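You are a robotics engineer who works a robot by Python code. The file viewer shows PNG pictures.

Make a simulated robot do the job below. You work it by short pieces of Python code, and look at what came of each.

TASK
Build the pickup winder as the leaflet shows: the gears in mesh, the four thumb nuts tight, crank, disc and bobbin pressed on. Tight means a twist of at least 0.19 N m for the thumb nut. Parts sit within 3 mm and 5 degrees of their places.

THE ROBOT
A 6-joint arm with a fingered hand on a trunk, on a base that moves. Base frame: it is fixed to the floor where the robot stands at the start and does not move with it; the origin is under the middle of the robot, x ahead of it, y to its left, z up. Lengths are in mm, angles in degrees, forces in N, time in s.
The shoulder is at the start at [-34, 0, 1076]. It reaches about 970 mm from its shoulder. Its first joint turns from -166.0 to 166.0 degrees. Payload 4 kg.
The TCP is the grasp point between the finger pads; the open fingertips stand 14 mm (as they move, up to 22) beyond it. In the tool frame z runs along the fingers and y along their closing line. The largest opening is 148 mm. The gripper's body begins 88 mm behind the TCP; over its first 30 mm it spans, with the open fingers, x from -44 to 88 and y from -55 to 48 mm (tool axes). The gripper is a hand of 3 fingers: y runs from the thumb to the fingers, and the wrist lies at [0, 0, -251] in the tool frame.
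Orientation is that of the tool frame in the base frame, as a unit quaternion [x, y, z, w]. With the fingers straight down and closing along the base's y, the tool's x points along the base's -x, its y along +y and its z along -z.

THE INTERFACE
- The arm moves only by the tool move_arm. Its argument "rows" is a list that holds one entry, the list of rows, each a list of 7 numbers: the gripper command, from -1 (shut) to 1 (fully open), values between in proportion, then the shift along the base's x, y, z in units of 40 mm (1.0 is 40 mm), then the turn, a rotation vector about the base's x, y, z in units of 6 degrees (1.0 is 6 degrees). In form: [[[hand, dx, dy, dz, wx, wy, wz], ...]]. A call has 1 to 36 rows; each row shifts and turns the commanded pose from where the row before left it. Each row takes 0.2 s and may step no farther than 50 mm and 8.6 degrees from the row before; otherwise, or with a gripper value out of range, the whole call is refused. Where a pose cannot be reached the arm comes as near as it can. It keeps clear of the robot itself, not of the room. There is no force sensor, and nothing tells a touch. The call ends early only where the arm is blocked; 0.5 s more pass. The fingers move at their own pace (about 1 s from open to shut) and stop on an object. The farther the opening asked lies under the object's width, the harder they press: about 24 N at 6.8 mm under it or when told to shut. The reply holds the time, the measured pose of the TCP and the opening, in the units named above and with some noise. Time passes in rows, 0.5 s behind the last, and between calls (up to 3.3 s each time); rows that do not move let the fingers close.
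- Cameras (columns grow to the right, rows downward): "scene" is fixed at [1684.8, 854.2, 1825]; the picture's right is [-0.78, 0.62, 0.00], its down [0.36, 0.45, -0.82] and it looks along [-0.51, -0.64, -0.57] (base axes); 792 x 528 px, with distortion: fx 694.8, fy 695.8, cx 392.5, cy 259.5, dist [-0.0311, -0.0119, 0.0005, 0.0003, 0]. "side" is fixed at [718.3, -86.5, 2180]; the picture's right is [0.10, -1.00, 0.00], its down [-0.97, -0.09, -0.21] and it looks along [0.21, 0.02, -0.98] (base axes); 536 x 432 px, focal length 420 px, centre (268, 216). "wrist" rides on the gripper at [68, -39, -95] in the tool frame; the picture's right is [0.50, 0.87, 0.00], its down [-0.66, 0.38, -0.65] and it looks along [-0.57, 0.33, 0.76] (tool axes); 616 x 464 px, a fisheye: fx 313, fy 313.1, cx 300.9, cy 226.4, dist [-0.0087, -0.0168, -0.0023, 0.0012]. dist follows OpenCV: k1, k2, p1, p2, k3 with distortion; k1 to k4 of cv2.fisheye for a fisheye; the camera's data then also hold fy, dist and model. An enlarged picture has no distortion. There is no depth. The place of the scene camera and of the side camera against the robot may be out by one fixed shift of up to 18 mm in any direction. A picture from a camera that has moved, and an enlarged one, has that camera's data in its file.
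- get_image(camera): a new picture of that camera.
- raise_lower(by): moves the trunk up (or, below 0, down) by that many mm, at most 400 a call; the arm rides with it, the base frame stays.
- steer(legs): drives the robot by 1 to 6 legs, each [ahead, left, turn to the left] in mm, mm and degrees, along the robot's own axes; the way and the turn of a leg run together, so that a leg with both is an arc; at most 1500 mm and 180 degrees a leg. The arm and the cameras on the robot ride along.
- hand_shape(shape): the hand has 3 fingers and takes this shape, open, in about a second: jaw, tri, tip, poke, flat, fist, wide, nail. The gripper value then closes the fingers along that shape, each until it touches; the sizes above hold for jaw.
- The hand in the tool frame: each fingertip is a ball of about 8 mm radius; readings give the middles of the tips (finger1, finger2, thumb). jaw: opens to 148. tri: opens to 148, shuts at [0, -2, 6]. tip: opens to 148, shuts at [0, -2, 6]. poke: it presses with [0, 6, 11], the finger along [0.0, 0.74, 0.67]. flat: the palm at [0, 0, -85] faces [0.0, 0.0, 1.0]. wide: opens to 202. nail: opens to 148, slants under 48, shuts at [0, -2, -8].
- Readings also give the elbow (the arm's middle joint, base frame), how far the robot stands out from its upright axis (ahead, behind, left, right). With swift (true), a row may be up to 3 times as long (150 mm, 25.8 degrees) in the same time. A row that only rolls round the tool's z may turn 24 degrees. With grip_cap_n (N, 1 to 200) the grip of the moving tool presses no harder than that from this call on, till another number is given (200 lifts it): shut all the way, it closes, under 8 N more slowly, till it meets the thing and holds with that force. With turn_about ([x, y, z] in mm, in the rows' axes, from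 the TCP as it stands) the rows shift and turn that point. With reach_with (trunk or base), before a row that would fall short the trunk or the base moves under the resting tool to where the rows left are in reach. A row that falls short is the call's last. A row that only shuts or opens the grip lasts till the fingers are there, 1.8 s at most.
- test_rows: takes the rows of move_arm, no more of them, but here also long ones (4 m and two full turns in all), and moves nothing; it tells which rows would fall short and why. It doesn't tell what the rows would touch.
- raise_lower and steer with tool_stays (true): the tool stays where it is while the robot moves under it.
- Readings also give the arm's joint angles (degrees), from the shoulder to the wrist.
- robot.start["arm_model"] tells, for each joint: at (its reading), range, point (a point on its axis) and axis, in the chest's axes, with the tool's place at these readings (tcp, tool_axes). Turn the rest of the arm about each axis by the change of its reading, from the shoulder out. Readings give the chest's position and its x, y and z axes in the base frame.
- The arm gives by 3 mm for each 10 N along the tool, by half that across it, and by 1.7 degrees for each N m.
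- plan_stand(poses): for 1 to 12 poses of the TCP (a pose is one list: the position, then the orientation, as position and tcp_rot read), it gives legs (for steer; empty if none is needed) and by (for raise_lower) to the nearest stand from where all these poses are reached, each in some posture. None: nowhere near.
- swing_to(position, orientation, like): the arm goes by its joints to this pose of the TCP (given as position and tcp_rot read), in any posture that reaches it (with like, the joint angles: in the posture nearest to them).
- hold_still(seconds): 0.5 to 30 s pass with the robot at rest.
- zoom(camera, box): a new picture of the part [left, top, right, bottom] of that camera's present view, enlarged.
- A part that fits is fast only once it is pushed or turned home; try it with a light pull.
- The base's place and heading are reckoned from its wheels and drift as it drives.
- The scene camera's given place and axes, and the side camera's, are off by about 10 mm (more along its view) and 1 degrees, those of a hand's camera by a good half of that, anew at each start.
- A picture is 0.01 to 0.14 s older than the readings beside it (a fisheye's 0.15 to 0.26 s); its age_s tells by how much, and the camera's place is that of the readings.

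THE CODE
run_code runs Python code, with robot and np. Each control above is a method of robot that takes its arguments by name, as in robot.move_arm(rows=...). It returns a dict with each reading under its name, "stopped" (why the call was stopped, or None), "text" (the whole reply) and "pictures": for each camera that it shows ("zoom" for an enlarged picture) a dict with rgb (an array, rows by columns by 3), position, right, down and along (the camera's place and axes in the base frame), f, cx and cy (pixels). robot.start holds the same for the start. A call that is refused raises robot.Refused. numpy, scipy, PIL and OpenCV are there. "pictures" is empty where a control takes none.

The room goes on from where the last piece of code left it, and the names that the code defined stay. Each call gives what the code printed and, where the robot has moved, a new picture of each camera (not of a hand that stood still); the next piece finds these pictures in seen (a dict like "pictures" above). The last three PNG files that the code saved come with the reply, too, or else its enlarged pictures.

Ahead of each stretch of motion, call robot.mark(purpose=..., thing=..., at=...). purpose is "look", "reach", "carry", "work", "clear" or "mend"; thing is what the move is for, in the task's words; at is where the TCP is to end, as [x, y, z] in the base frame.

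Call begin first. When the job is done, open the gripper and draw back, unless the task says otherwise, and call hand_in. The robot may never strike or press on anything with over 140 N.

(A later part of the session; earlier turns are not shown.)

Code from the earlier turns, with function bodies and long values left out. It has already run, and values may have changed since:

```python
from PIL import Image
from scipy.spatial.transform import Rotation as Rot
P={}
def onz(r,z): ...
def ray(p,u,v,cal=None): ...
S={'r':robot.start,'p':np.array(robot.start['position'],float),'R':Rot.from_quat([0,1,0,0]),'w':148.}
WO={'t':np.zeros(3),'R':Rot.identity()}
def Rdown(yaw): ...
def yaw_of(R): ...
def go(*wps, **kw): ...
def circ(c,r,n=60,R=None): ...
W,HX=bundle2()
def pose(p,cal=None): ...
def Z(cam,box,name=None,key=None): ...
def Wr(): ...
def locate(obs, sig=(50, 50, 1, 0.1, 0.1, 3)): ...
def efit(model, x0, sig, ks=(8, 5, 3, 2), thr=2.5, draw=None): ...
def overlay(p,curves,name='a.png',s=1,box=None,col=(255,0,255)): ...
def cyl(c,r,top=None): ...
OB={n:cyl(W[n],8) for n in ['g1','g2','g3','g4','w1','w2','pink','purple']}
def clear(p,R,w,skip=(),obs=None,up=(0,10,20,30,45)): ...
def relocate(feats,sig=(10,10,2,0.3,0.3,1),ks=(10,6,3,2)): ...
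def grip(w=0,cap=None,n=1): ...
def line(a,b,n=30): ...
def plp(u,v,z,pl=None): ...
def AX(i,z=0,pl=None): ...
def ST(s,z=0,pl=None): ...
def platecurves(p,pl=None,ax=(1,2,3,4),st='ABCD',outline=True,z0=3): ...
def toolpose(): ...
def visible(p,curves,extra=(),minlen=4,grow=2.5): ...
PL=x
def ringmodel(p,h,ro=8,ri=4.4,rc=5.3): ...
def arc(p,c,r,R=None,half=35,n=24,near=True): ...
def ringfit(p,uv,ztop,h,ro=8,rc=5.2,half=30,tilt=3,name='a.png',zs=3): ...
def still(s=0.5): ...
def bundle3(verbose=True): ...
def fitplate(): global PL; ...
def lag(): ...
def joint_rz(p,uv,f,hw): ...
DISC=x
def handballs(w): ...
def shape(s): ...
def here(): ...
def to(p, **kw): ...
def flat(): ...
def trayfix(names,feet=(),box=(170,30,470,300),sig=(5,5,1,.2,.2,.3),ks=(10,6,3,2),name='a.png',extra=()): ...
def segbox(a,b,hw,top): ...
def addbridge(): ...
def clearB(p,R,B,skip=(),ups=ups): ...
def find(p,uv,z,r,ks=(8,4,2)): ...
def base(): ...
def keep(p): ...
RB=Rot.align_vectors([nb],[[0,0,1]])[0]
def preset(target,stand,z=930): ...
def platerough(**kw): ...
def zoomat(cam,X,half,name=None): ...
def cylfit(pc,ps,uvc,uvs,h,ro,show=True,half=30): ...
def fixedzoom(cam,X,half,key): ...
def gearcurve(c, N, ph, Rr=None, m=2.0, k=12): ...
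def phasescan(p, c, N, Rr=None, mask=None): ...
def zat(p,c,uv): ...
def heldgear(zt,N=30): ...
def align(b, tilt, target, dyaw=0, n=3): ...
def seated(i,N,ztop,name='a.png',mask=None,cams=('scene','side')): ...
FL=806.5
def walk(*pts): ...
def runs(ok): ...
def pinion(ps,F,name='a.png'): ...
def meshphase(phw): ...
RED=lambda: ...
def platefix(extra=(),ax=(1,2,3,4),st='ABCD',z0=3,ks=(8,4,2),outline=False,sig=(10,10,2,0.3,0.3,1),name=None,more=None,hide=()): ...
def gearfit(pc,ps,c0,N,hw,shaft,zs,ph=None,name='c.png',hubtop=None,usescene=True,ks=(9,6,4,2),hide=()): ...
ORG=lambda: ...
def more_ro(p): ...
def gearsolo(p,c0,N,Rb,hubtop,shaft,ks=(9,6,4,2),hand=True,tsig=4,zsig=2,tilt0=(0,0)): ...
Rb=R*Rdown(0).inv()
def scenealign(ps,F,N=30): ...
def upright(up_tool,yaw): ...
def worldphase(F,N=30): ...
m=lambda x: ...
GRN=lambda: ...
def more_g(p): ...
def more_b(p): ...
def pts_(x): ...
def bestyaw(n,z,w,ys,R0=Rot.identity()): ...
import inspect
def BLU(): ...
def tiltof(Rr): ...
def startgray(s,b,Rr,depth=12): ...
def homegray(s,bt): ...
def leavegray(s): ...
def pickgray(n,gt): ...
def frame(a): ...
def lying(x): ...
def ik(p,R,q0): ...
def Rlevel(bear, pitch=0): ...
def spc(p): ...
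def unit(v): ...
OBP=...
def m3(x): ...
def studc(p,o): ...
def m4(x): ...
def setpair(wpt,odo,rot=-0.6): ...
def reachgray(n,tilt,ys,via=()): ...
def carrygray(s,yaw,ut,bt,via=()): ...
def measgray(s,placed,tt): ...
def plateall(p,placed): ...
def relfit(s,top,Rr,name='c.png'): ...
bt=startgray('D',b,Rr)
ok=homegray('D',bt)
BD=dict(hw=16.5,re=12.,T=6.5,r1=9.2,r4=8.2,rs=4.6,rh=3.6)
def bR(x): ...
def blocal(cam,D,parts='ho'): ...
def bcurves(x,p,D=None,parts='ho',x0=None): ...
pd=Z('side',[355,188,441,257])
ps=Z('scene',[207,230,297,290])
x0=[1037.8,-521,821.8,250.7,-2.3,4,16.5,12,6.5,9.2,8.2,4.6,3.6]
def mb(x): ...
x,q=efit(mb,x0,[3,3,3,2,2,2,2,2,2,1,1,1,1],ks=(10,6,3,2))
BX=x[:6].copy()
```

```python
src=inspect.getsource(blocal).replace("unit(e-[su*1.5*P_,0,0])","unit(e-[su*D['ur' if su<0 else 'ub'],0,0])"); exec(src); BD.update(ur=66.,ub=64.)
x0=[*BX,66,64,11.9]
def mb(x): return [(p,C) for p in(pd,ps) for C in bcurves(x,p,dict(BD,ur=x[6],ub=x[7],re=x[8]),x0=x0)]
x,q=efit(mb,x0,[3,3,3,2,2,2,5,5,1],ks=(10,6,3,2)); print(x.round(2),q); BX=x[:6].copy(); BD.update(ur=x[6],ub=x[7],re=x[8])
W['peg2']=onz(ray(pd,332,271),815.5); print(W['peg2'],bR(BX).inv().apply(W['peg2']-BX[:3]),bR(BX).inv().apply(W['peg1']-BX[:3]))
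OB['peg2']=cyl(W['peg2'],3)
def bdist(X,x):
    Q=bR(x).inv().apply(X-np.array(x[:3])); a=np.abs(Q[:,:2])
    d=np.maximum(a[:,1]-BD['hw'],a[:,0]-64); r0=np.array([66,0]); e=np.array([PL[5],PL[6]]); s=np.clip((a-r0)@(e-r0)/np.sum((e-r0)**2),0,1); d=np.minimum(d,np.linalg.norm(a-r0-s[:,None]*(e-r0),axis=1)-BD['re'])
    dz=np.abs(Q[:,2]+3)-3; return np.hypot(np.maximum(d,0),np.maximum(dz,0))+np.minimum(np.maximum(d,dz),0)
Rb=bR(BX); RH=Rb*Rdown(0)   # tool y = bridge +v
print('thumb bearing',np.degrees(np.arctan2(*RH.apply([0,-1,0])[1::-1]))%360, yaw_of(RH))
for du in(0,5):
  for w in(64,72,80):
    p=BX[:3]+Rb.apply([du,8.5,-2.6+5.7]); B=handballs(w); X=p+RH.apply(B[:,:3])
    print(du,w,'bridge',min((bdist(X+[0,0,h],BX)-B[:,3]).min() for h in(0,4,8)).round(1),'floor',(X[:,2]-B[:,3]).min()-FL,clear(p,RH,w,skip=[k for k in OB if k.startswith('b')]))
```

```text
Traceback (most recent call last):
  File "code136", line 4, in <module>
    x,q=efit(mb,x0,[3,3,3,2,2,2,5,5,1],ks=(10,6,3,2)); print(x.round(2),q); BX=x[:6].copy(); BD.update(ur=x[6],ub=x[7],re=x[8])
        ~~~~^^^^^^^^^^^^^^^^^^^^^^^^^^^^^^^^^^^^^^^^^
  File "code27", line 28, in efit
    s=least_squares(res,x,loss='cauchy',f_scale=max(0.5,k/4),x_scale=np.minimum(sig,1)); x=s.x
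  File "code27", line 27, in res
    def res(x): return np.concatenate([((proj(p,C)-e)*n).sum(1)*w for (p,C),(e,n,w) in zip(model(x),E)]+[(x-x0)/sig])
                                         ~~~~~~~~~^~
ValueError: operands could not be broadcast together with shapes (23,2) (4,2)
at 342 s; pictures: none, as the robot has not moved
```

```python
def blocal(cam,D,parts='ho'):
    P_=PL[4]; U,V=PL[5],PL[6]; out=[]
    if 'h' in parts:
        for u,r,n in((-1.5*P_,D['r1'],46),(-.5*P_,D['rs'],24),(.5*P_,D['rs'],24),(1.5*P_,D['r4'],42)): out.append(circ([u,0,0],r,n))
        for su in(-1,1):
            for sv in(-1,1): out.append(circ([su*U,sv*V,0],D['rh'],20))
    if 'o' in parts:
        def outline(D):
            o=[]
            for sv in(-1,1):
                o.append((line(np.array([-54,sv*D['hw'],0.]),np.array([54,sv*D['hw'],0.]),50),np.tile([0,sv,0.],(50,1))))
                for su in(-1,1):
                    e=np.array([su*U,sv*V,0]); a=unit(e-[su*D['ur' if su<0 else 'ub'],0,0]); n=np.array([-a[1],a[0],0]); t=np.radians(np.linspace(-90,90,24))
                    N=np.cos(t)[:,None]*a+np.sin(t)[:,None]*n; o.append((e+D['re']*N,N))
                    for s in(-1,1): o.append((line(e+s*D['re']*n-a*2,e+s*D['re']*n-a*30,14),np.tile(s*n,(14,1))))
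            return o
        for (Q,_),(Qr,N) in zip(outline(D),outline(BD)):
            front=((cam-Qr)*N).sum(1)>0; Q2=Q.copy(); Q2[front,2]=-D['T']
            for g in np.split(np.arange(len(Q)),np.where(np.diff(front.astype(int))!=0)[0]+1):
                if len(g)>=4: out.append(Q2[g])
    return out
x,q=efit(mb,x0,[3,3,3,2,2,2,5,5,1],ks=(10,6,3,2)); print(x.round(2),q); BX=x[:6].copy(); BD.update(ur=x[6],ub=x[7],re=x[8])
W['peg2']=onz(ray(pd,332,271),815.5); print(W['peg2'],bR(BX).inv().apply(W['peg2']-BX[:3]),bR(BX).inv().apply(W['peg1']-BX[:3]))
OB['peg2']=cyl(W['peg2'],3)
def bdist(X,x):
    Q=bR(x).inv().apply(X-np.array(x[:3])); a=np.abs(Q[:,:2])
    d=np.maximum(a[:,1]-BD['hw'],a[:,0]-64); r0=np.array([66,0]); e=np.array([PL[5],PL[6]]); s=np.clip((a-r0)@(e-r0)/np.sum((e-r0)**2),0,1); d=np.minimum(d,np.linalg.norm(a-r0-s[:,None]*(e-r0),axis=1)-BD['re'])
    dz=np.abs(Q[:,2]+3)-3; return np.hypot(np.maximum(d,0),np.maximum(dz,0))+np.minimum(np.maximum(d,dz),0)
Rb=bR(BX); RH=Rb*Rdown(0)
print('thumb bearing',np.degrees(np.arctan2(*RH.apply([0,-1,0])[1::-1]))%360, yaw_of(RH))
for du in(0,5):
  for w in(64,72,80):
    p=BX[:3]+Rb.apply([du,8.5,-2.6+5.7]); B=handballs(w); X=p+RH.apply(B[:,:3])
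    print(du,w,'bridge',min((bdist(X+[0,0,h],BX)-B[:,3]).min() for h in(0,4,8)).round(1),'floor',(X[:,2]-B[:,3]).min()-FL,clear(p,RH,w,skip=[k for k in OB if k.startswith('b')]))
```

```text
[1037.92 -520.96  821.77  250.71   -2.24    4.2    69.84   69.8    11.93] inl 997/1046 med 0.11
[1009.89 -544.7   815.5 ] [ 31.19 -18.18  -9.22] [-29.84 -30.14  -5.55]
thumb bearing 160.60962173431713 -109.19325749988418
0 64 bridge 0.4 floor -0.22990818888979447 (np.float64(17.0), 'peg1')
0 72 bridge 2.3 floor -0.43982688425694505 (np.float64(17.7), 'peg1')
0 80 bridge 4.2 floor -0.6574173651152933 (np.float64(18.9), 'peg1')
5 64 bridge 0.4 floor 0.07538150698110258 (np.float64(18.2), 'peg2')
5 72 bridge 2.3 floor -0.134537188386048 (np.float64(20.3), 'peg2')
5 80 bridge 4.2 floor -0.3521276692443962 (np.float64(22.6), 'peg2')
at 342 s; pictures: none, as the robot has not moved
```

```python
gB=BX[:3]+Rb.apply([3,8.5,-2.4+5.7])
robot.mark(purpose='reach',thing='bridge',at=[float(v) for v in gB])
go(dict(d=[0,0,22],n=1),dict(p=[655,20,955],yaw=-70,w=50),dict(p=[645,5,955],yaw=-100,w=74),quiet=True)
walk((110,-560),(390,-995),(590,-1010)); print(here())
r=go(dict(p=gB+[-3,-8,75],R=RH),dict(p=gB+[0,0,58],v=12),dict(n=2))
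Z('wrist',[100,0,500,330],'a.png')
```

```text
t 351.2 pos [1039.0, -690.3, 951.8] cmd [1039.  -690.3  951.8] rot err [0. 0. 0.] yaw -99.49 w 72.4 stopped None
  tips [[39.1, 22.1, 5.9], [-39.4, 21.3, 6.6], [-0.2, -44.8, 5.6]] q [76.3, 32.1, 0.0, 89.3, 11.2, 56.1, 40.7] base [596.8, -1009.8, 113.8]
  chest [622.8, -1069.7, 1081.0] out [260.0, 302.0, 358.0, 606.0]
base (array([  589.3 , -1020.58]), np.float64(113.01304793386797))
[1035.85 -707.19  951.82]
t 353.1 pos [1045.0, -509.3, 883.1] cmd [1045.85 -509.48  882.74] rot err [ 0.31 -0.8   0.28] yaw -108.17 w 72.4 stopped None
  tips [[39.1, 22.1, 5.9], [-39.4, 21.3, 6.6], [-0.2, -44.8, 5.6]] q [64.2, 62.9, 0.0, 37.9, 10.1, 79.0, 65.3] base [596.5, -1009.7, 113.8]
at 353 s; pictures: scene, wrist, side, a.png
```

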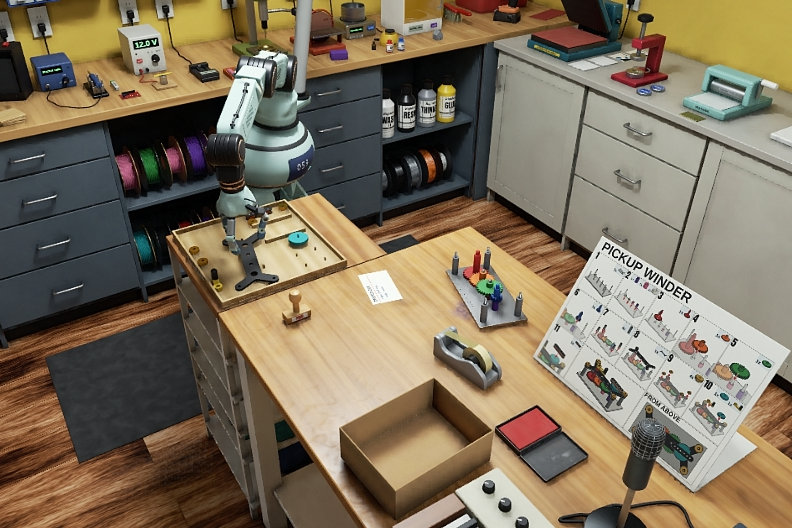

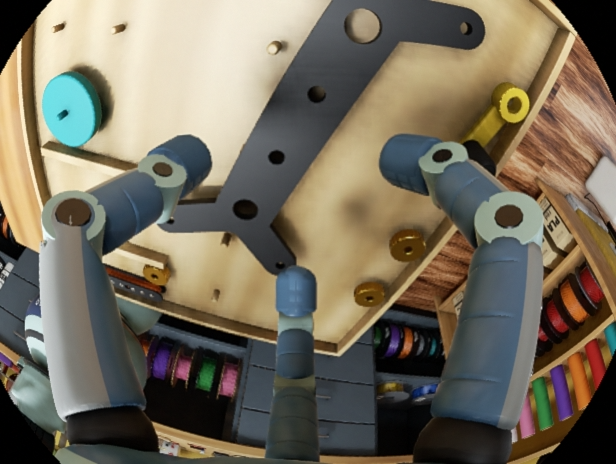

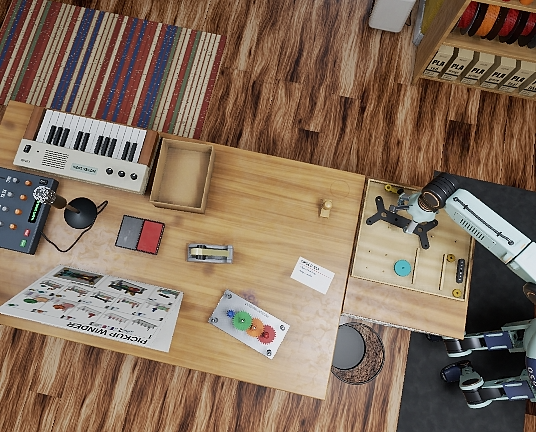

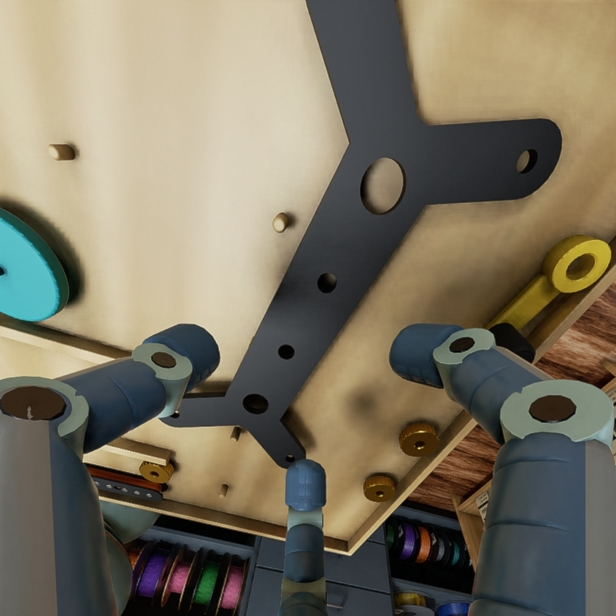

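```python
pr=Wr(); hb=lambda u,v=0:BX[:3]+Rb.apply([u,v,0]); p_=PL[4]
locate([(pr,hb(-1.5*p_),(363,26)),(pr,hb(-.5*p_),(316,94)),(pr,hb(.5*p_),(277,157)),(pr,hb(1.5*p_),(245,209)),(pr,hb(-PL[5],PL[6]),(466,28))],sig=(50,50,3,.3,.3,3))
def bridgefix(name='a.png',sig=(5,5,3,.4,.4,1)):
    pr=Wr(); pa=Z('wrist',[150,0,500,300]); feats=[(p,C) for p in(pr,pa) for C in visible(p,bcurves(BX,p)+[circ(DISC[:3],DISC[3],60)])]
    relocate(feats,sig=sig,ks=(10,6,3,2)); overlay(pa,[C for p,C in feats if p is pa],name)
bridgefix(); t,R=toolpose(); print(t-gB,np.degrees((RH*R.inv()).as_rotvec()),base())
for k,bx in(('nuts',[340,210,440,320]),('crank',[440,65,550,190]),('bob',[80,245,200,315])):
    P['wrb_'+k]=Z('wrist',bx); P['wrb_'+k]['WO']=dict(R=WO['R'],t=WO['t'].copy())
Image.fromarray(np.hstack([P['wrb_nuts']['rgb'],P['wrb_crank']['rgb']])).save('b.png')
```

```text
corr [ 3.96 -6.38 -1.04 -0.04  0.02  0.23] res [[-0.1, -0.0], [0.5, -0.2], [-0.5, -0.1], [0.3, 0.2], [-0.2, 0.2]]
reloc [ 0.07  0.14 -0.32 -0.04  0.1   0.01] inl 765/835 med 0.24 | WO rot [-0.08  0.13 -0.54] tcp world [1048.36 -532.53  881.76] odom [1045.0, -509.3, 883.1]
[ 3.18 -6.05 57.  ] [-0.22  0.67 -0.52] (array([  593.16, -1029.88]), np.float64(113.25515484053471))
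at 353 s; pictures: a.png, b.png
```

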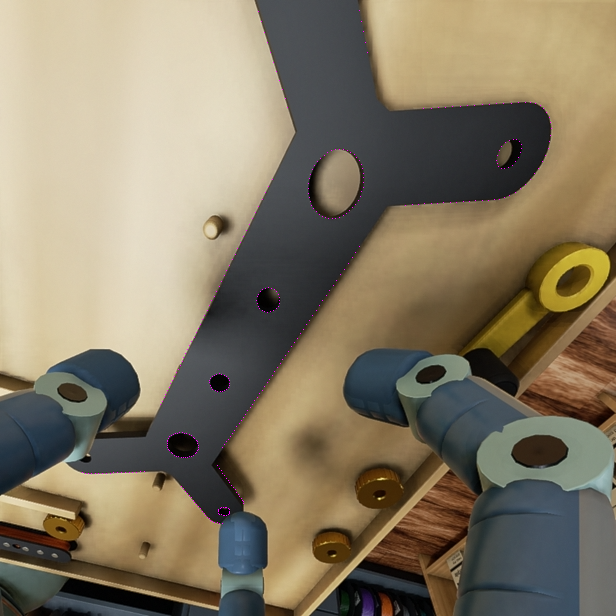

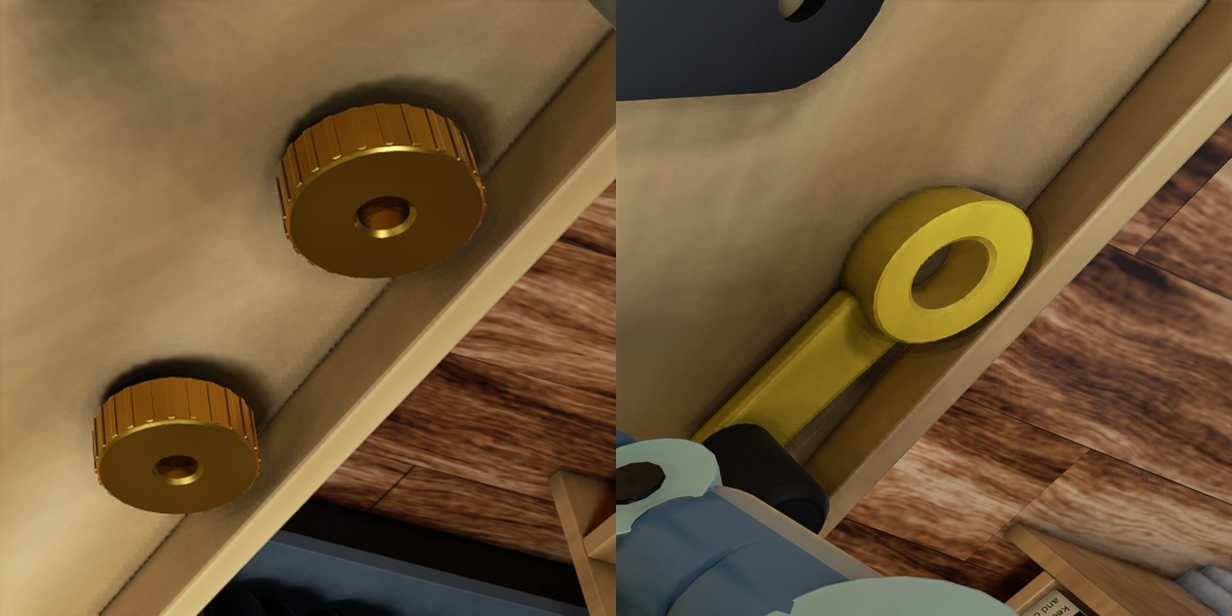

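```python
flat(); t,R=toolpose(); dR=RH*R.inv()
go(to(gB+[0,0,30],R=dR*WO['R']*S['R'],n=2),to(gB+[0,0,13],v=8),to(gB+[0,0,11],n=1),dict(n=2),quiet=True)
bridgefix(sig=(3,3,2,.3,.3,.5)); t,R=toolpose(); print(t-gB,np.degrees((RH*R.inv()).as_rotvec()),lag())
flat(); t,R=toolpose(); dR=RH*R.inv()
go(to(gB+[0,0,3],R=dR*WO['R']*S['R'],n=2),dict(n=1),quiet=True); print(here()-gB,lag())
go(to(gB,n=1),dict(n=2),quiet=True); print(here()-gB,lag())
bridgefix(sig=(2,2,2,.3,.3,.5)); t,R=toolpose(); print('tips in bridge',Rb.inv().apply(t+R.apply(S['r']['fingertips'])-BX[:3]))
zoomat('scene',gB,36,'b.png')
```

```text
reloc [ 0.72  1.39  2.63 -0.06 -0.03 -0.06] inl 772/800 med 0.26 | WO rot [-0.06 -0.03 -0.61] tcp world [1046.45 -523.92  837.29] odom [1042.3, -502.1, 836.0]
[ 1.27  2.56 12.53] [-0.29 -0.06  0.07] [-0.31  1.36 -0.74]
[-0.87 -0.72  3.53] [-1.17  0.64 -0.21]
[0.25 0.87 2.23] [-0.93  1.51  2.02]
reloc [-0.46 -0.1  -1.01 -0.07  0.03 -0.15] inl 715/760 med 0.24 | WO rot [-0.07  0.03 -0.76] tcp world [1044.98 -525.71  825.98] odom [1041.3, -503.8, 825.7]
tips in bridge [[-36.63  30.1   -1.67]
 [ 41.87  29.23  -1.91]
 [  2.61 -36.84  -0.91]]
at 356 s; pictures: scene, wrist, side, a.png, b.png
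```

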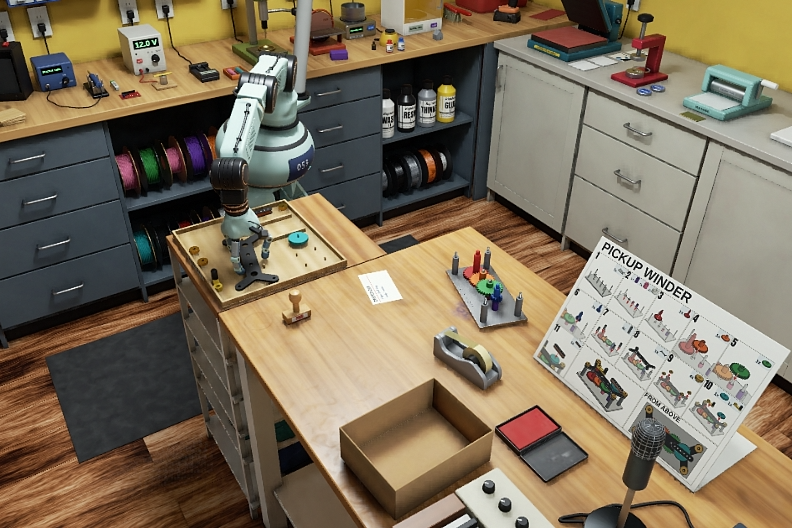

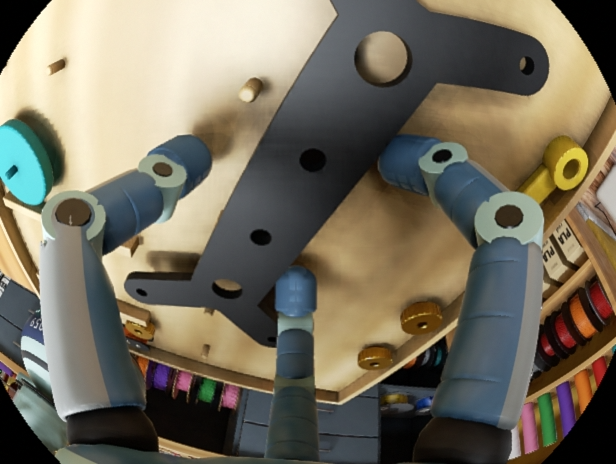

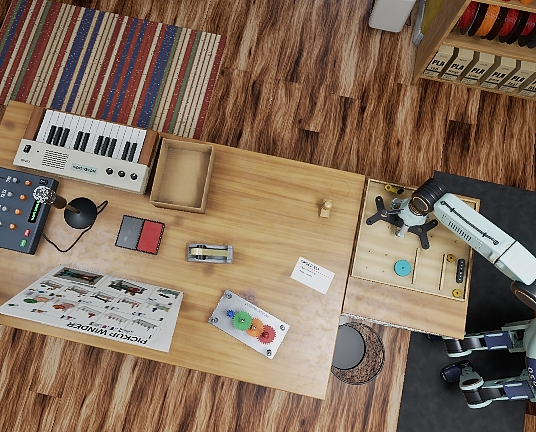

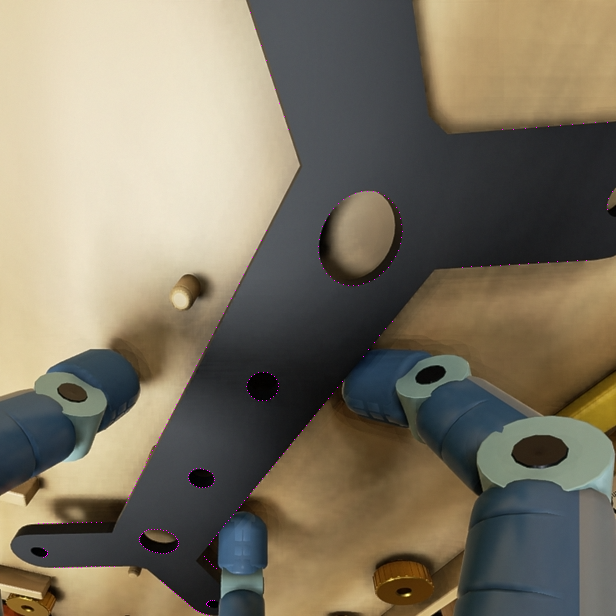

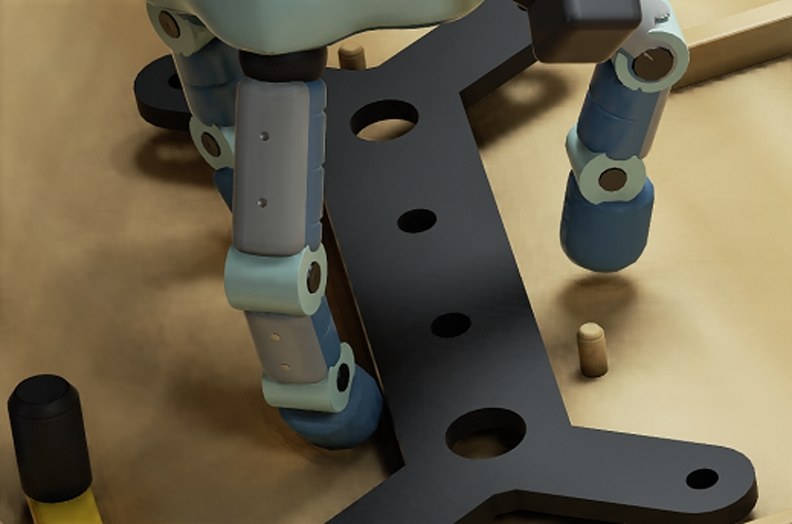

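```python
flat(); t,R=toolpose(); f1=t+R.apply([30,17.5,6]); 
dR=Rot.from_rotvec(Rb.apply(np.radians([1.8,1.0,0]))); t1=f1+dR.apply(t-f1)
print(Rb.inv().apply(t1+(dR*R).apply([[29.4,17,5.7],[-29.4,17,5.7],[0,-34,5.7]])-BX[:3]))
go(dict(d=t1-t+[0,0,0.7],R=dR*WO['R']*S['R'],w=66,n=1),dict(n=1),quiet=True); print(lag())
r=grip(0,14); t,R=toolpose(); print('tips in bridge',Rb.inv().apply(t+R.apply(S['r']['fingertips'])-BX[:3]))
robot.mark(purpose='carry',thing='bridge',at=[float(PL[0]),float(PL[1]),871.])
r=go(dict(d=[0,0,4],n=1),dict(d=[0,0,12],n=2),dict(n=2))
def bridgefit(x0,cams=('wrist',),name='a.png',sig=(4,4,4,3,3,3),ks=(16,10,6,3,2),extra=()):
    pics=[]
    if 'wrist' in cams: pics+=[Wr(),Z('wrist',[150,0,500,300]),Z('wrist',[110,200,340,370])]
    if 'scene' in cams: pics.append(zoomat('scene',x0[:3],62))
    if 'side' in cams: pics.append(zoomat('side',x0[:3],48))
    R0=bR(x0); loc=[(p,R0.inv().apply(C-np.array(x0[:3]))) for p in pics for C in visible(p,bcurves(x0,p),extra)]
    def m(x): R=bR(x); return [(p,x[:3]+R.apply(Q)) for p,Q in loc]
    x,q=efit(m,x0,sig,ks=ks); t,R=toolpose(); print(x.round(2),q,'tips',bR(x).inv().apply(t+R.apply(S['r']['fingertips'])-x[:3]).round(1).tolist())
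    if name:
        ims=[np.array(overlay(p,[C for q_,C in m(x) if q_ is p],None)) for p in pics if p is not pics[0] or 'wrist' not in cams]; ims=[np.array(Image.fromarray(i).resize((int(i.shape[1]*480/i.shape[0]),480))) for i in ims]; Image.fromarray(np.hstack(ims)).save(name)
    return x
xb=bridgefit(BX+[0,0,15,0,0,0],('wrist','scene'))
```

```text
[[-26.94  24.98  -1.38]
 [ 31.85  24.94  -2.15]
 [  2.41 -26.02  -3.19]]
[-1.26  1.79 -0.83]
t 358.2 pos [1041.0, -503.4, 822.7] cmd [1041.96 -505.39  823.33] rot err [ 0.36 -0.78  0.15] yaw -108.77 w 51.8 stopped None
  tips [[27.0, 17.0, 6.0], [-29.9, 16.9, 5.1], [0.0, -35.6, 5.8]] q [62.6, 66.9, 0.0, 39.3, 9.2, 72.7, 66.8] base [596.5, -1009.7, 113.8]
tips in bridge [[-25.03  25.07  -3.53]
 [ 31.87  24.65  -3.39]
 [  1.67 -27.64  -5.46]]
t 359.4 pos [1041.4, -503.8, 838.6] cmd [1041.96 -505.39  839.33] rot err [ 0.14 -0.65  0.32] yaw -108.61 w 43.9 stopped None
  tips [[15.1, 15.0, 2.8], [-15.9, 14.3, 3.1], [0.4, -33.3, 5.5]] q [62.8, 65.5, 0.0, 39.6, 9.2, 73.9, 66.8] base [596.5, -1009.7, 113.8]
[1034.82 -518.22  838.73  249.45   -4.23   -1.69] inl 795/1145 med 0.41 tips [[-12.1, 26.6, -4.5], [19.0, 26.6, -5.0], [3.7, -21.4, -3.7]]
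at 359 s; pictures: scene, wrist, side, a.png
```

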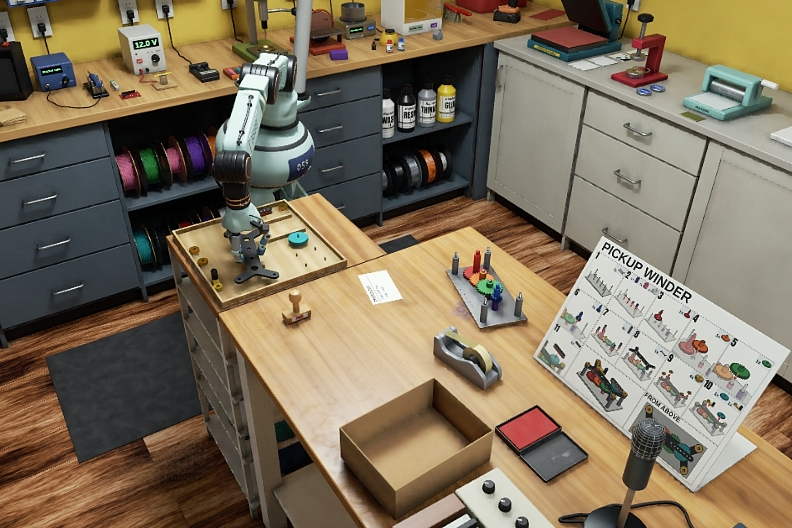

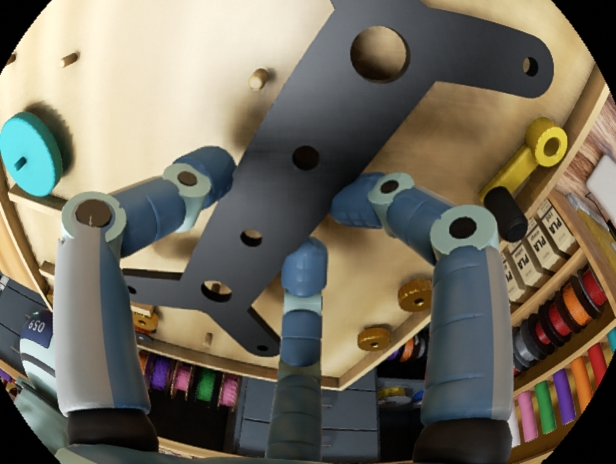

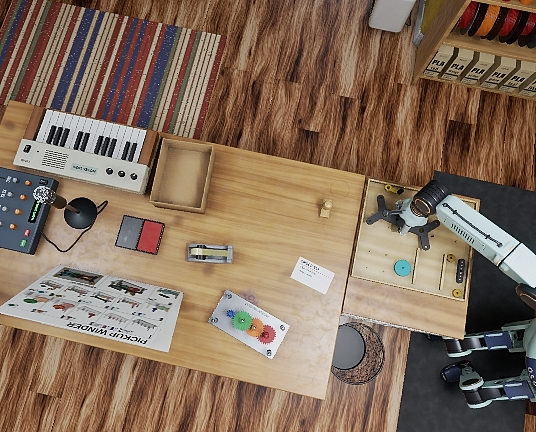

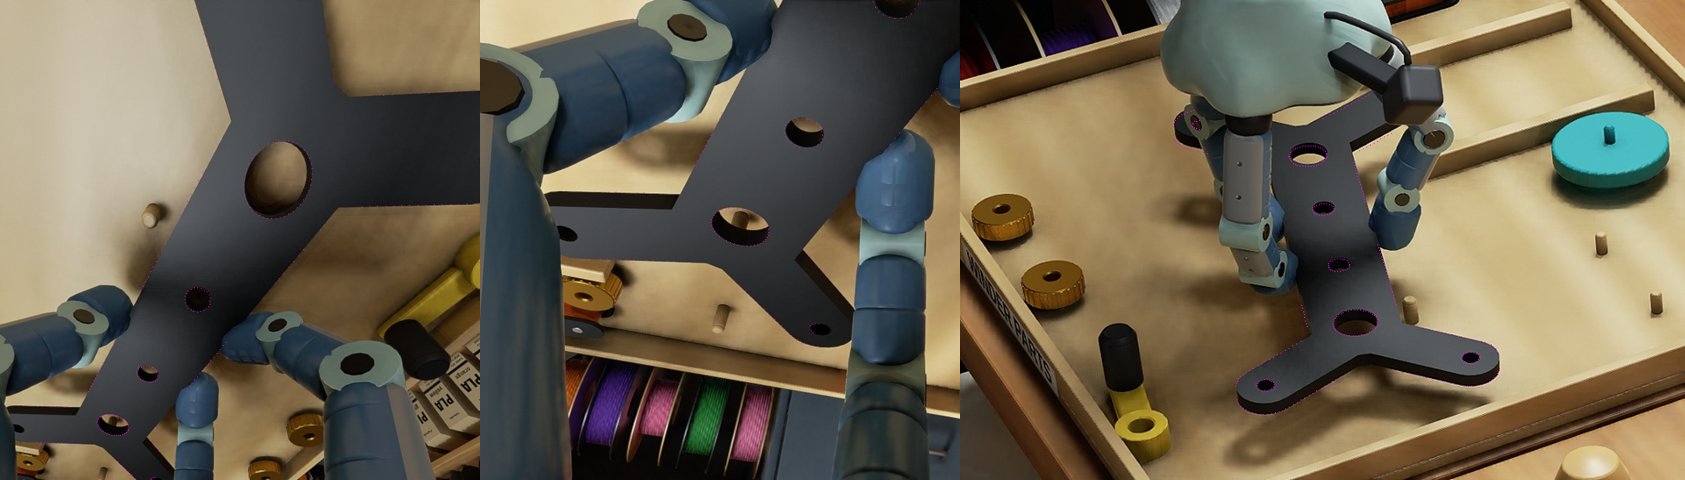

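```python
xb2=bridgefit(xb,('wrist',),ks=(10,6,3,2),name='a.png'); t,R=toolpose(); print(R.inv().apply(xb2[:3]-t),np.degrees((R.inv()*bR(xb2)*Rdown(0)).as_rotvec()))
zoomat('scene',xb2[:3],22,'b.png'); Z('wrist',[190,120,420,310],'c.png')
```

```text
[1035.06 -518.38  837.92  249.26   -4.67   -1.28] inl 765/810 med 0.21 tips [[-12.2, 26.4, -3.5], [18.8, 26.4, -4.2], [3.7, -21.6, -3.0]]
[  3.63 -11.86   1.05] [-4.08 -0.92  1.45]
at 359 s; pictures: a.png, b.png, c.png
```

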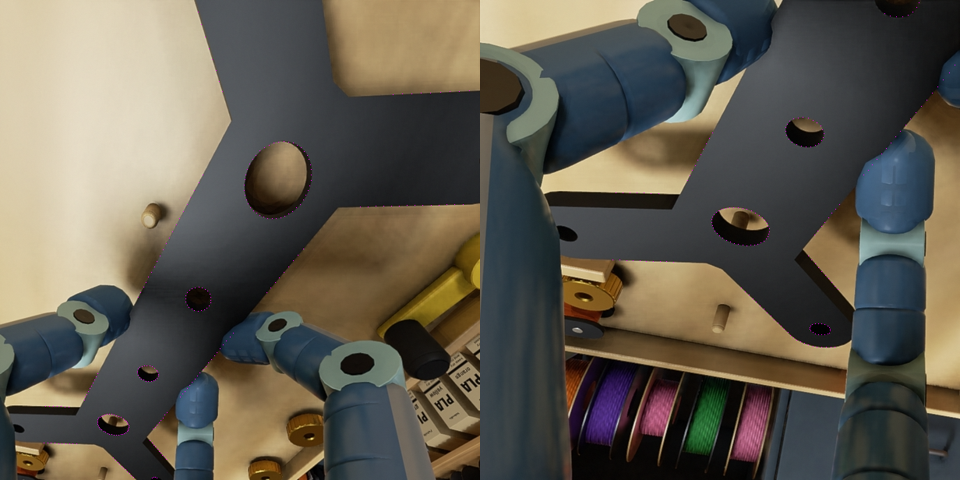

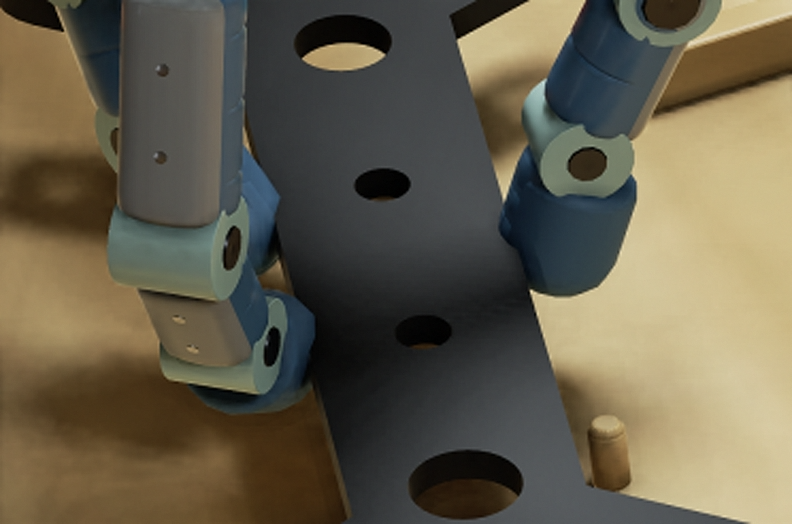

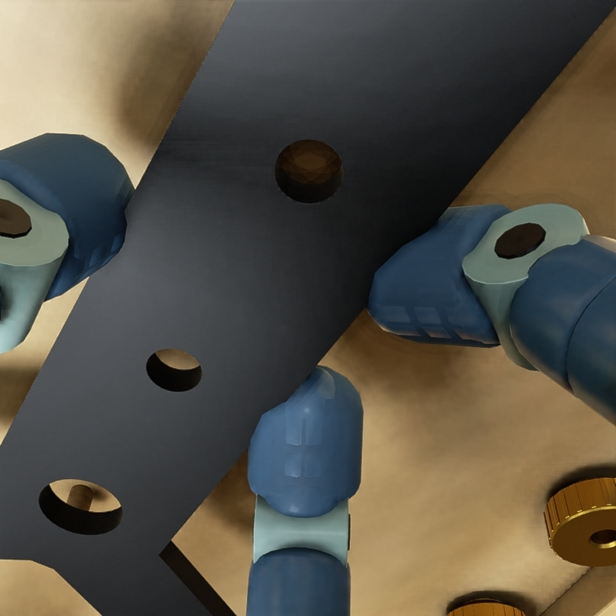

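```python
flat(); t,R=toolpose(); HB_t=R.inv().apply(xb2[:3]-t); HB_R=R.inv()*bR(xb2)
def holdpose(c,bear):
    Rt=Rot.from_euler('z',bear,degrees=True)*HB_R.inv(); return np.asarray(c)-Rt.apply(HB_t),Rt
for k in [k for k in OB if k.startswith('b')]: OB.pop(k)
p1,R1=holdpose([1035,-540,905],255); p2,R2=holdpose([1040,-650,945],340); p3,R3=holdpose(preset(PL[:2],(206,-320),950),66.25)
r=go(dict(d=[0,0,25],v=14),dict(p=p1,R=R1,v=25),dict(p=p2,R=R2,vr=7),dict(p=p3,R=R3,vr=7))
if r['width']>35:
    r=walk((390,-1005),(105,-560),(206,-320)); print(here())
```

```text
t 366.0 pos [1035.3, -724.9, 949.0] cmd [1036.34 -726.5   949.86] rot err [-0.14  0.86 -0.18] yaw 68.26 w 43.0 stopped None
  tips [[13.3, 14.8, 2.6], [-14.2, 13.6, 3.0], [0.4, -33.3, 5.5]] q [77.5, 29.3, 0.0, 95.1, 7.2, 53.1, -126.3] base [596.5, -1009.7, 113.8]
t 373.1 pos [650.5, -28.1, 949.2] cmd [650.5 -28.1 949.2] rot err [0. 0. 0.] yaw 67.85 w 42.9 stopped None
  tips [[13.3, 14.8, 2.6], [-13.9, 15.2, 2.5], [0.4, -33.3, 5.5]] q [77.4, 29.3, 0.0, 95.1, 7.2, 53.1, -126.7] base [210.9, -309.1, 112.7]
  chest [233.1, -367.5, 1082.1] out [260.0, 301.0, 358.0, 574.0]
base (array([ 217.22, -320.07]), np.float64(111.94397848175343))
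[660.49 -44.89 949.48]
at 373 s; pictures: scene, wrist, side
```

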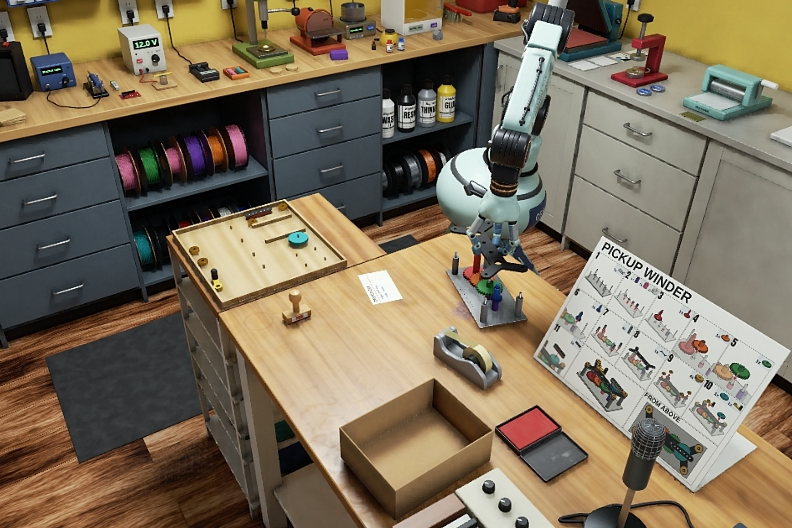

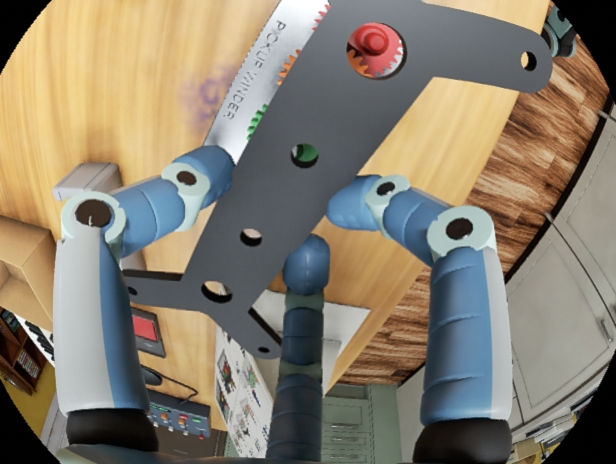

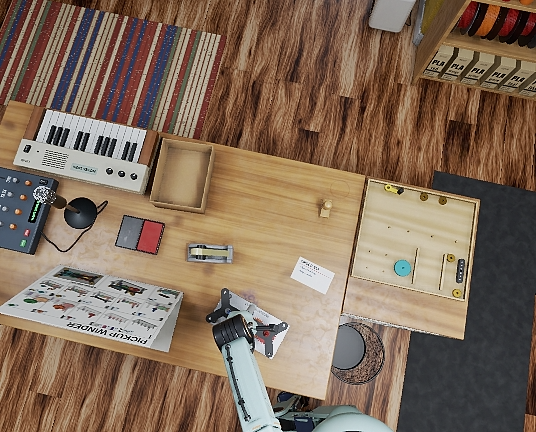

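```python
def xof(c,R):
    n=R.apply([0,0,1]); T=Rot.align_vectors([n],[[0,0,1]])[0]; rv=np.degrees(T.as_rotvec()); return np.array([*c,np.degrees((T.inv()*R).as_rotvec()[2])%360,rv[0],rv[1]])
def inhand():
    global HB_t,HB_R
    t,R=toolpose(); x=bridgefit(xof(t+R.apply(HB_t),R*HB_R),('wrist',),ks=(8,5,3,2),name=None); HB_t=R.inv().apply(x[:3]-t); HB_R=R.inv()*bR(x)
    print('in hand',HB_t,np.degrees((HB_R*Rdown(0)).as_rotvec())); return x
xw=inhand()
ps=zoomat('scene',xw[:3]-[0,0,30],62); pd=zoomat('side',xw[:3]-[0,0,30],55)
overlay(ps,bcurves(xw,ps),'a.png'); overlay(pd,bcurves(xw,pd),'b.png')
```

```text
[670.97 -52.44 949.13  66.49   0.85   1.28] inl 728/787 med 0.24 tips [[-10.8, 27.0, -3.5], [16.4, 27.7, -4.2], [2.6, -21.0, -2.6]]
in hand [  2.87 -12.54   1.16] [-4.92 -1.57  0.64]
at 373 s; pictures: a.png, b.png
```

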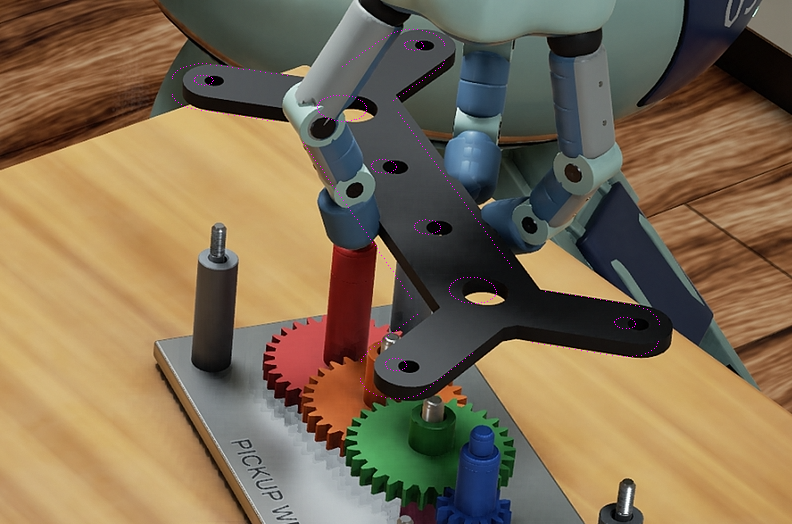

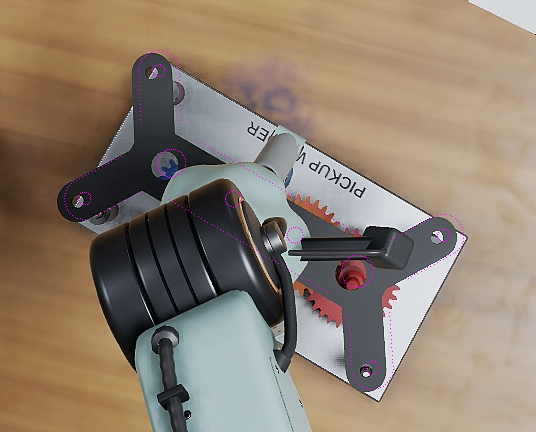

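```python
def bworld(x0,ks=(14,10,6,3,2),name='a.png',tilt=None,hide=()):
    pics=[zoomat('scene',x0[:3],56),zoomat('side',x0[:3],46)]
    R0=bR(x0); c0=np.array(x0[:3])
    for e in(-1,1): pics+=[zoomat('scene',c0+R0.apply([e*92,0,-3]),30),zoomat('side',c0+R0.apply([e*92,0,-3]),24)]
    t,R=toolpose(); ex=[[*(t+R.apply([68,-39,z])),28] for z in(-95,-120)]+[[*(t+R.apply([68*s,-39*s,-130])),14] for s in(.4,.55,.7,.85)]+[[*(t+R.apply([0,0,z])),56] for z in(-110,-150,-200)]+[[*(t+R.apply([0,0,-251])),78]]+list(hide)
    loc=[(p,R0.inv().apply(C-c0)) for p in pics[2:] for C in visible(p,bcurves(x0,p),ex)]
    def m(x): R=bR(x); return [(p,x[:3]+R.apply(Q)) for p,Q in loc]
    loc0=loc; loc=[(p,R0.inv().apply(C-c0)) for p in pics[:2] for C in visible(p,bcurves(x0,p),ex)]
    x,q=efit(m,x0,(5,5,3,2,1,1),ks=ks); loc=loc0
    x,q=efit(m,x,(2,2,2,1,1,1),ks=(6,3,2)); print('world',x.round(2),q)
    if name:
        ims=[overlay(p,[C for q_,C in m(x) if q_ is p]+platecurves(p,ax=(),outline=False,z0=50),None) for p in pics[2:]]; ims=[np.array(i.resize((int(i.width*400/i.height),400))) for i in ims]
        Image.fromarray(np.vstack([np.hstack(ims[:2]),np.hstack(ims[2:])])).save(name)
    return x
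def holeerr(x):
    R=bR(x); return {s:((x[:3]+R.apply([su*PL[5],sv*PL[6],-6]))-ST(s,PL[10])).round(1).tolist() for s,(su,sv) in{'A':(-1,-1),'B':(-1,1),'C':(1,-1),'D':(1,1)}.items()}
xs=bworld(xw+[-3,3,0,0,0,0]); print(holeerr(xs))
```

```text
world [668.78 -48.7  949.68  66.61   0.76   1.39] inl 467/539 med 0.24
{'A': [10.1, 1.9, 65.2], 'B': [9.9, 1.4, 67.6], 'C': [9.0, 2.4, 65.7], 'D': [8.8, 1.9, 68.1]}
at 373 s; pictures: a.png
```

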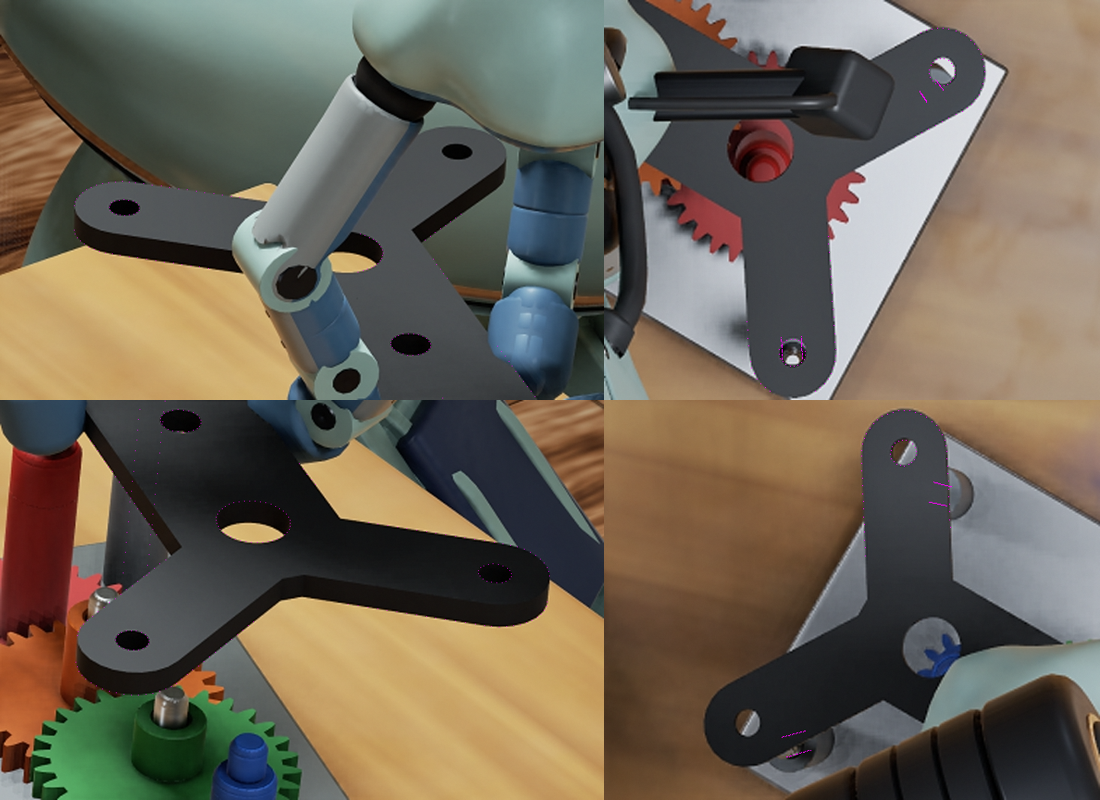

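```python
def bsync(xs):
    t,R=toolpose(); c=t+R.apply(HB_t); WO['t']=WO['t']+(xs[:3]-c)
def bmove(xs,z):
    return align(xs[:3],xs[4:6],[PL[0],PL[1],z],dyaw=PL[2]-xs[3])
bsync(xs); a=bmove(xs,920); a['n']=3
go(a,dict(d=[0,0,-18],n=3),dict(d=[0,0,-8],n=2),dict(n=2),quiet=True); print(lag())
xw=inhand(); xs=bworld(xw,ks=(8,5,3,2)); print(holeerr(xs))
```

```text
[ 1.14 -0.23 -1.37]
[658.61 -50.3  893.52  66.13  -0.08   0.12] inl 753/811 med 0.21 tips [[-10.5, 25.3, -4.4], [16.7, 25.9, -5.1], [2.8, -22.8, -3.5]]
in hand [  3.11 -10.89   0.12] [-4.95 -1.45  0.48]
world [659.2  -50.81 893.23  66.2   -0.01   0.13] inl 523/563 med 0.22
{'A': [-0.1, -0.3, 10.2], 'B': [-0.0, -0.2, 10.4], 'C': [0.1, -0.4, 10.0], 'D': [0.1, -0.3, 10.2]}
at 375 s; pictures: scene, wrist, side, a.png
```

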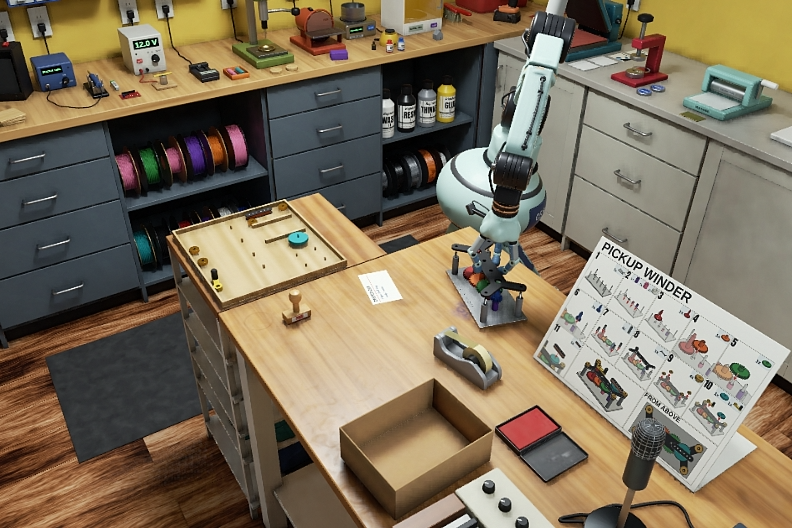

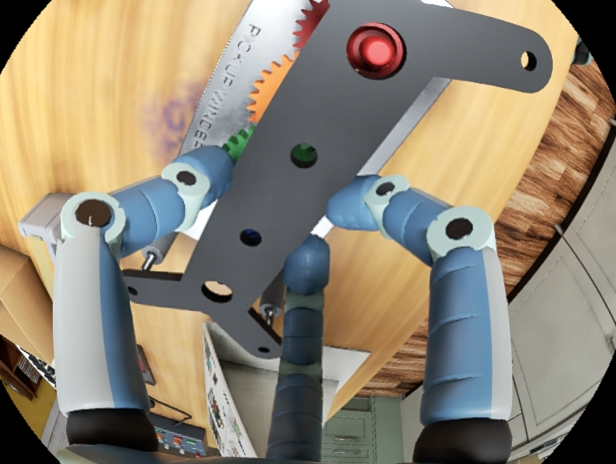

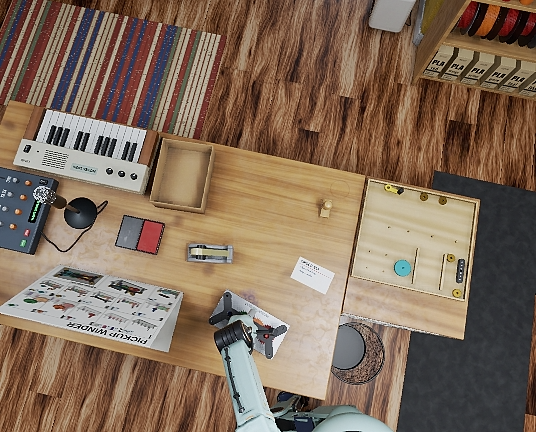

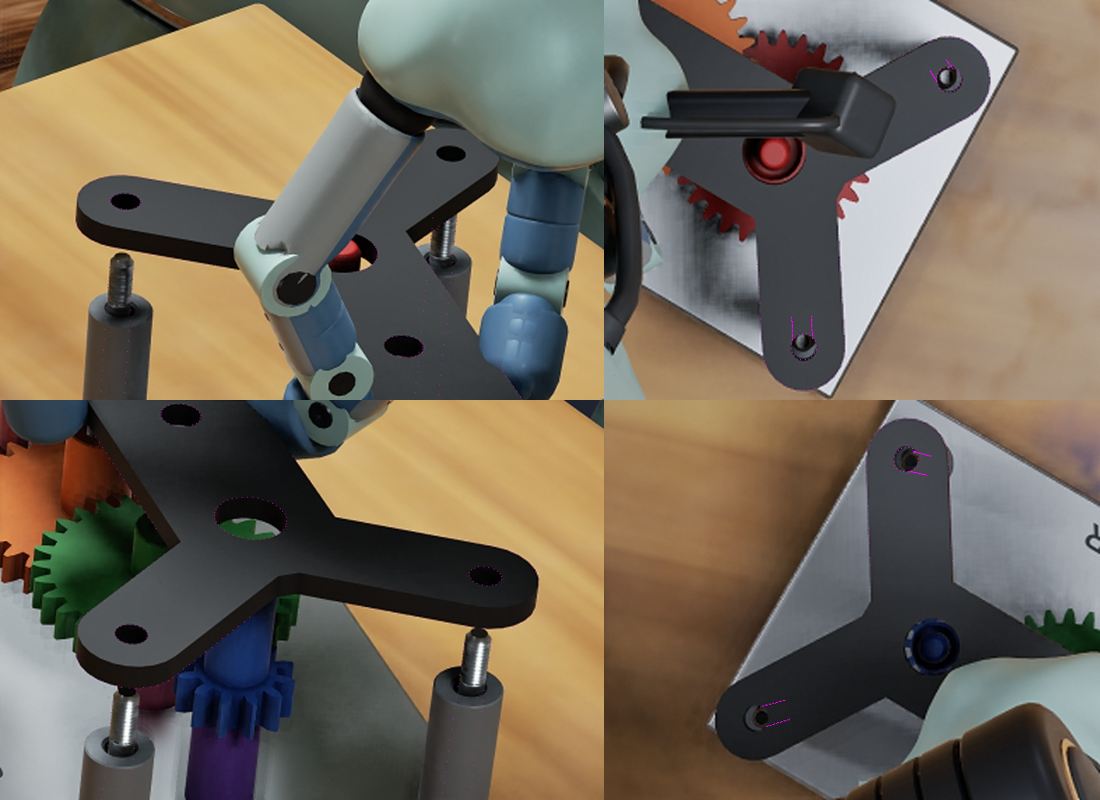

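```python
bsync(xs); l0=lag()
go(dict(d=[0,0.3,-3],n=1),dict(d=[0,0,-12],n=5),dict(n=2),quiet=True); print(l0,lag())
xw=inhand(); xs=bworld(xw,ks=(6,3,2)); print(holeerr(xs))
```

```text
[ 1.14 -0.23 -1.37] [ 0.54 -0.73 -0.67]
[658.47 -50.45 879.86  66.45   0.02   0.04] inl 706/795 med 0.26 tips [[-10.8, 25.0, -5.3], [16.4, 25.5, -6.0], [2.2, -23.1, -4.4]]
in hand [  2.68 -10.63  -0.85] [-4.91 -1.58  0.17]
world [658.77 -49.88 878.96  66.15   0.05   0.1 ] inl 509/558 med 0.20
{'A': [-0.6, 0.6, -4.2], 'B': [-0.5, 0.8, -4.0], 'C': [-0.3, 0.5, -4.2], 'D': [-0.2, 0.6, -4.0]}
at 377 s; pictures: scene, wrist, side, a.png
```

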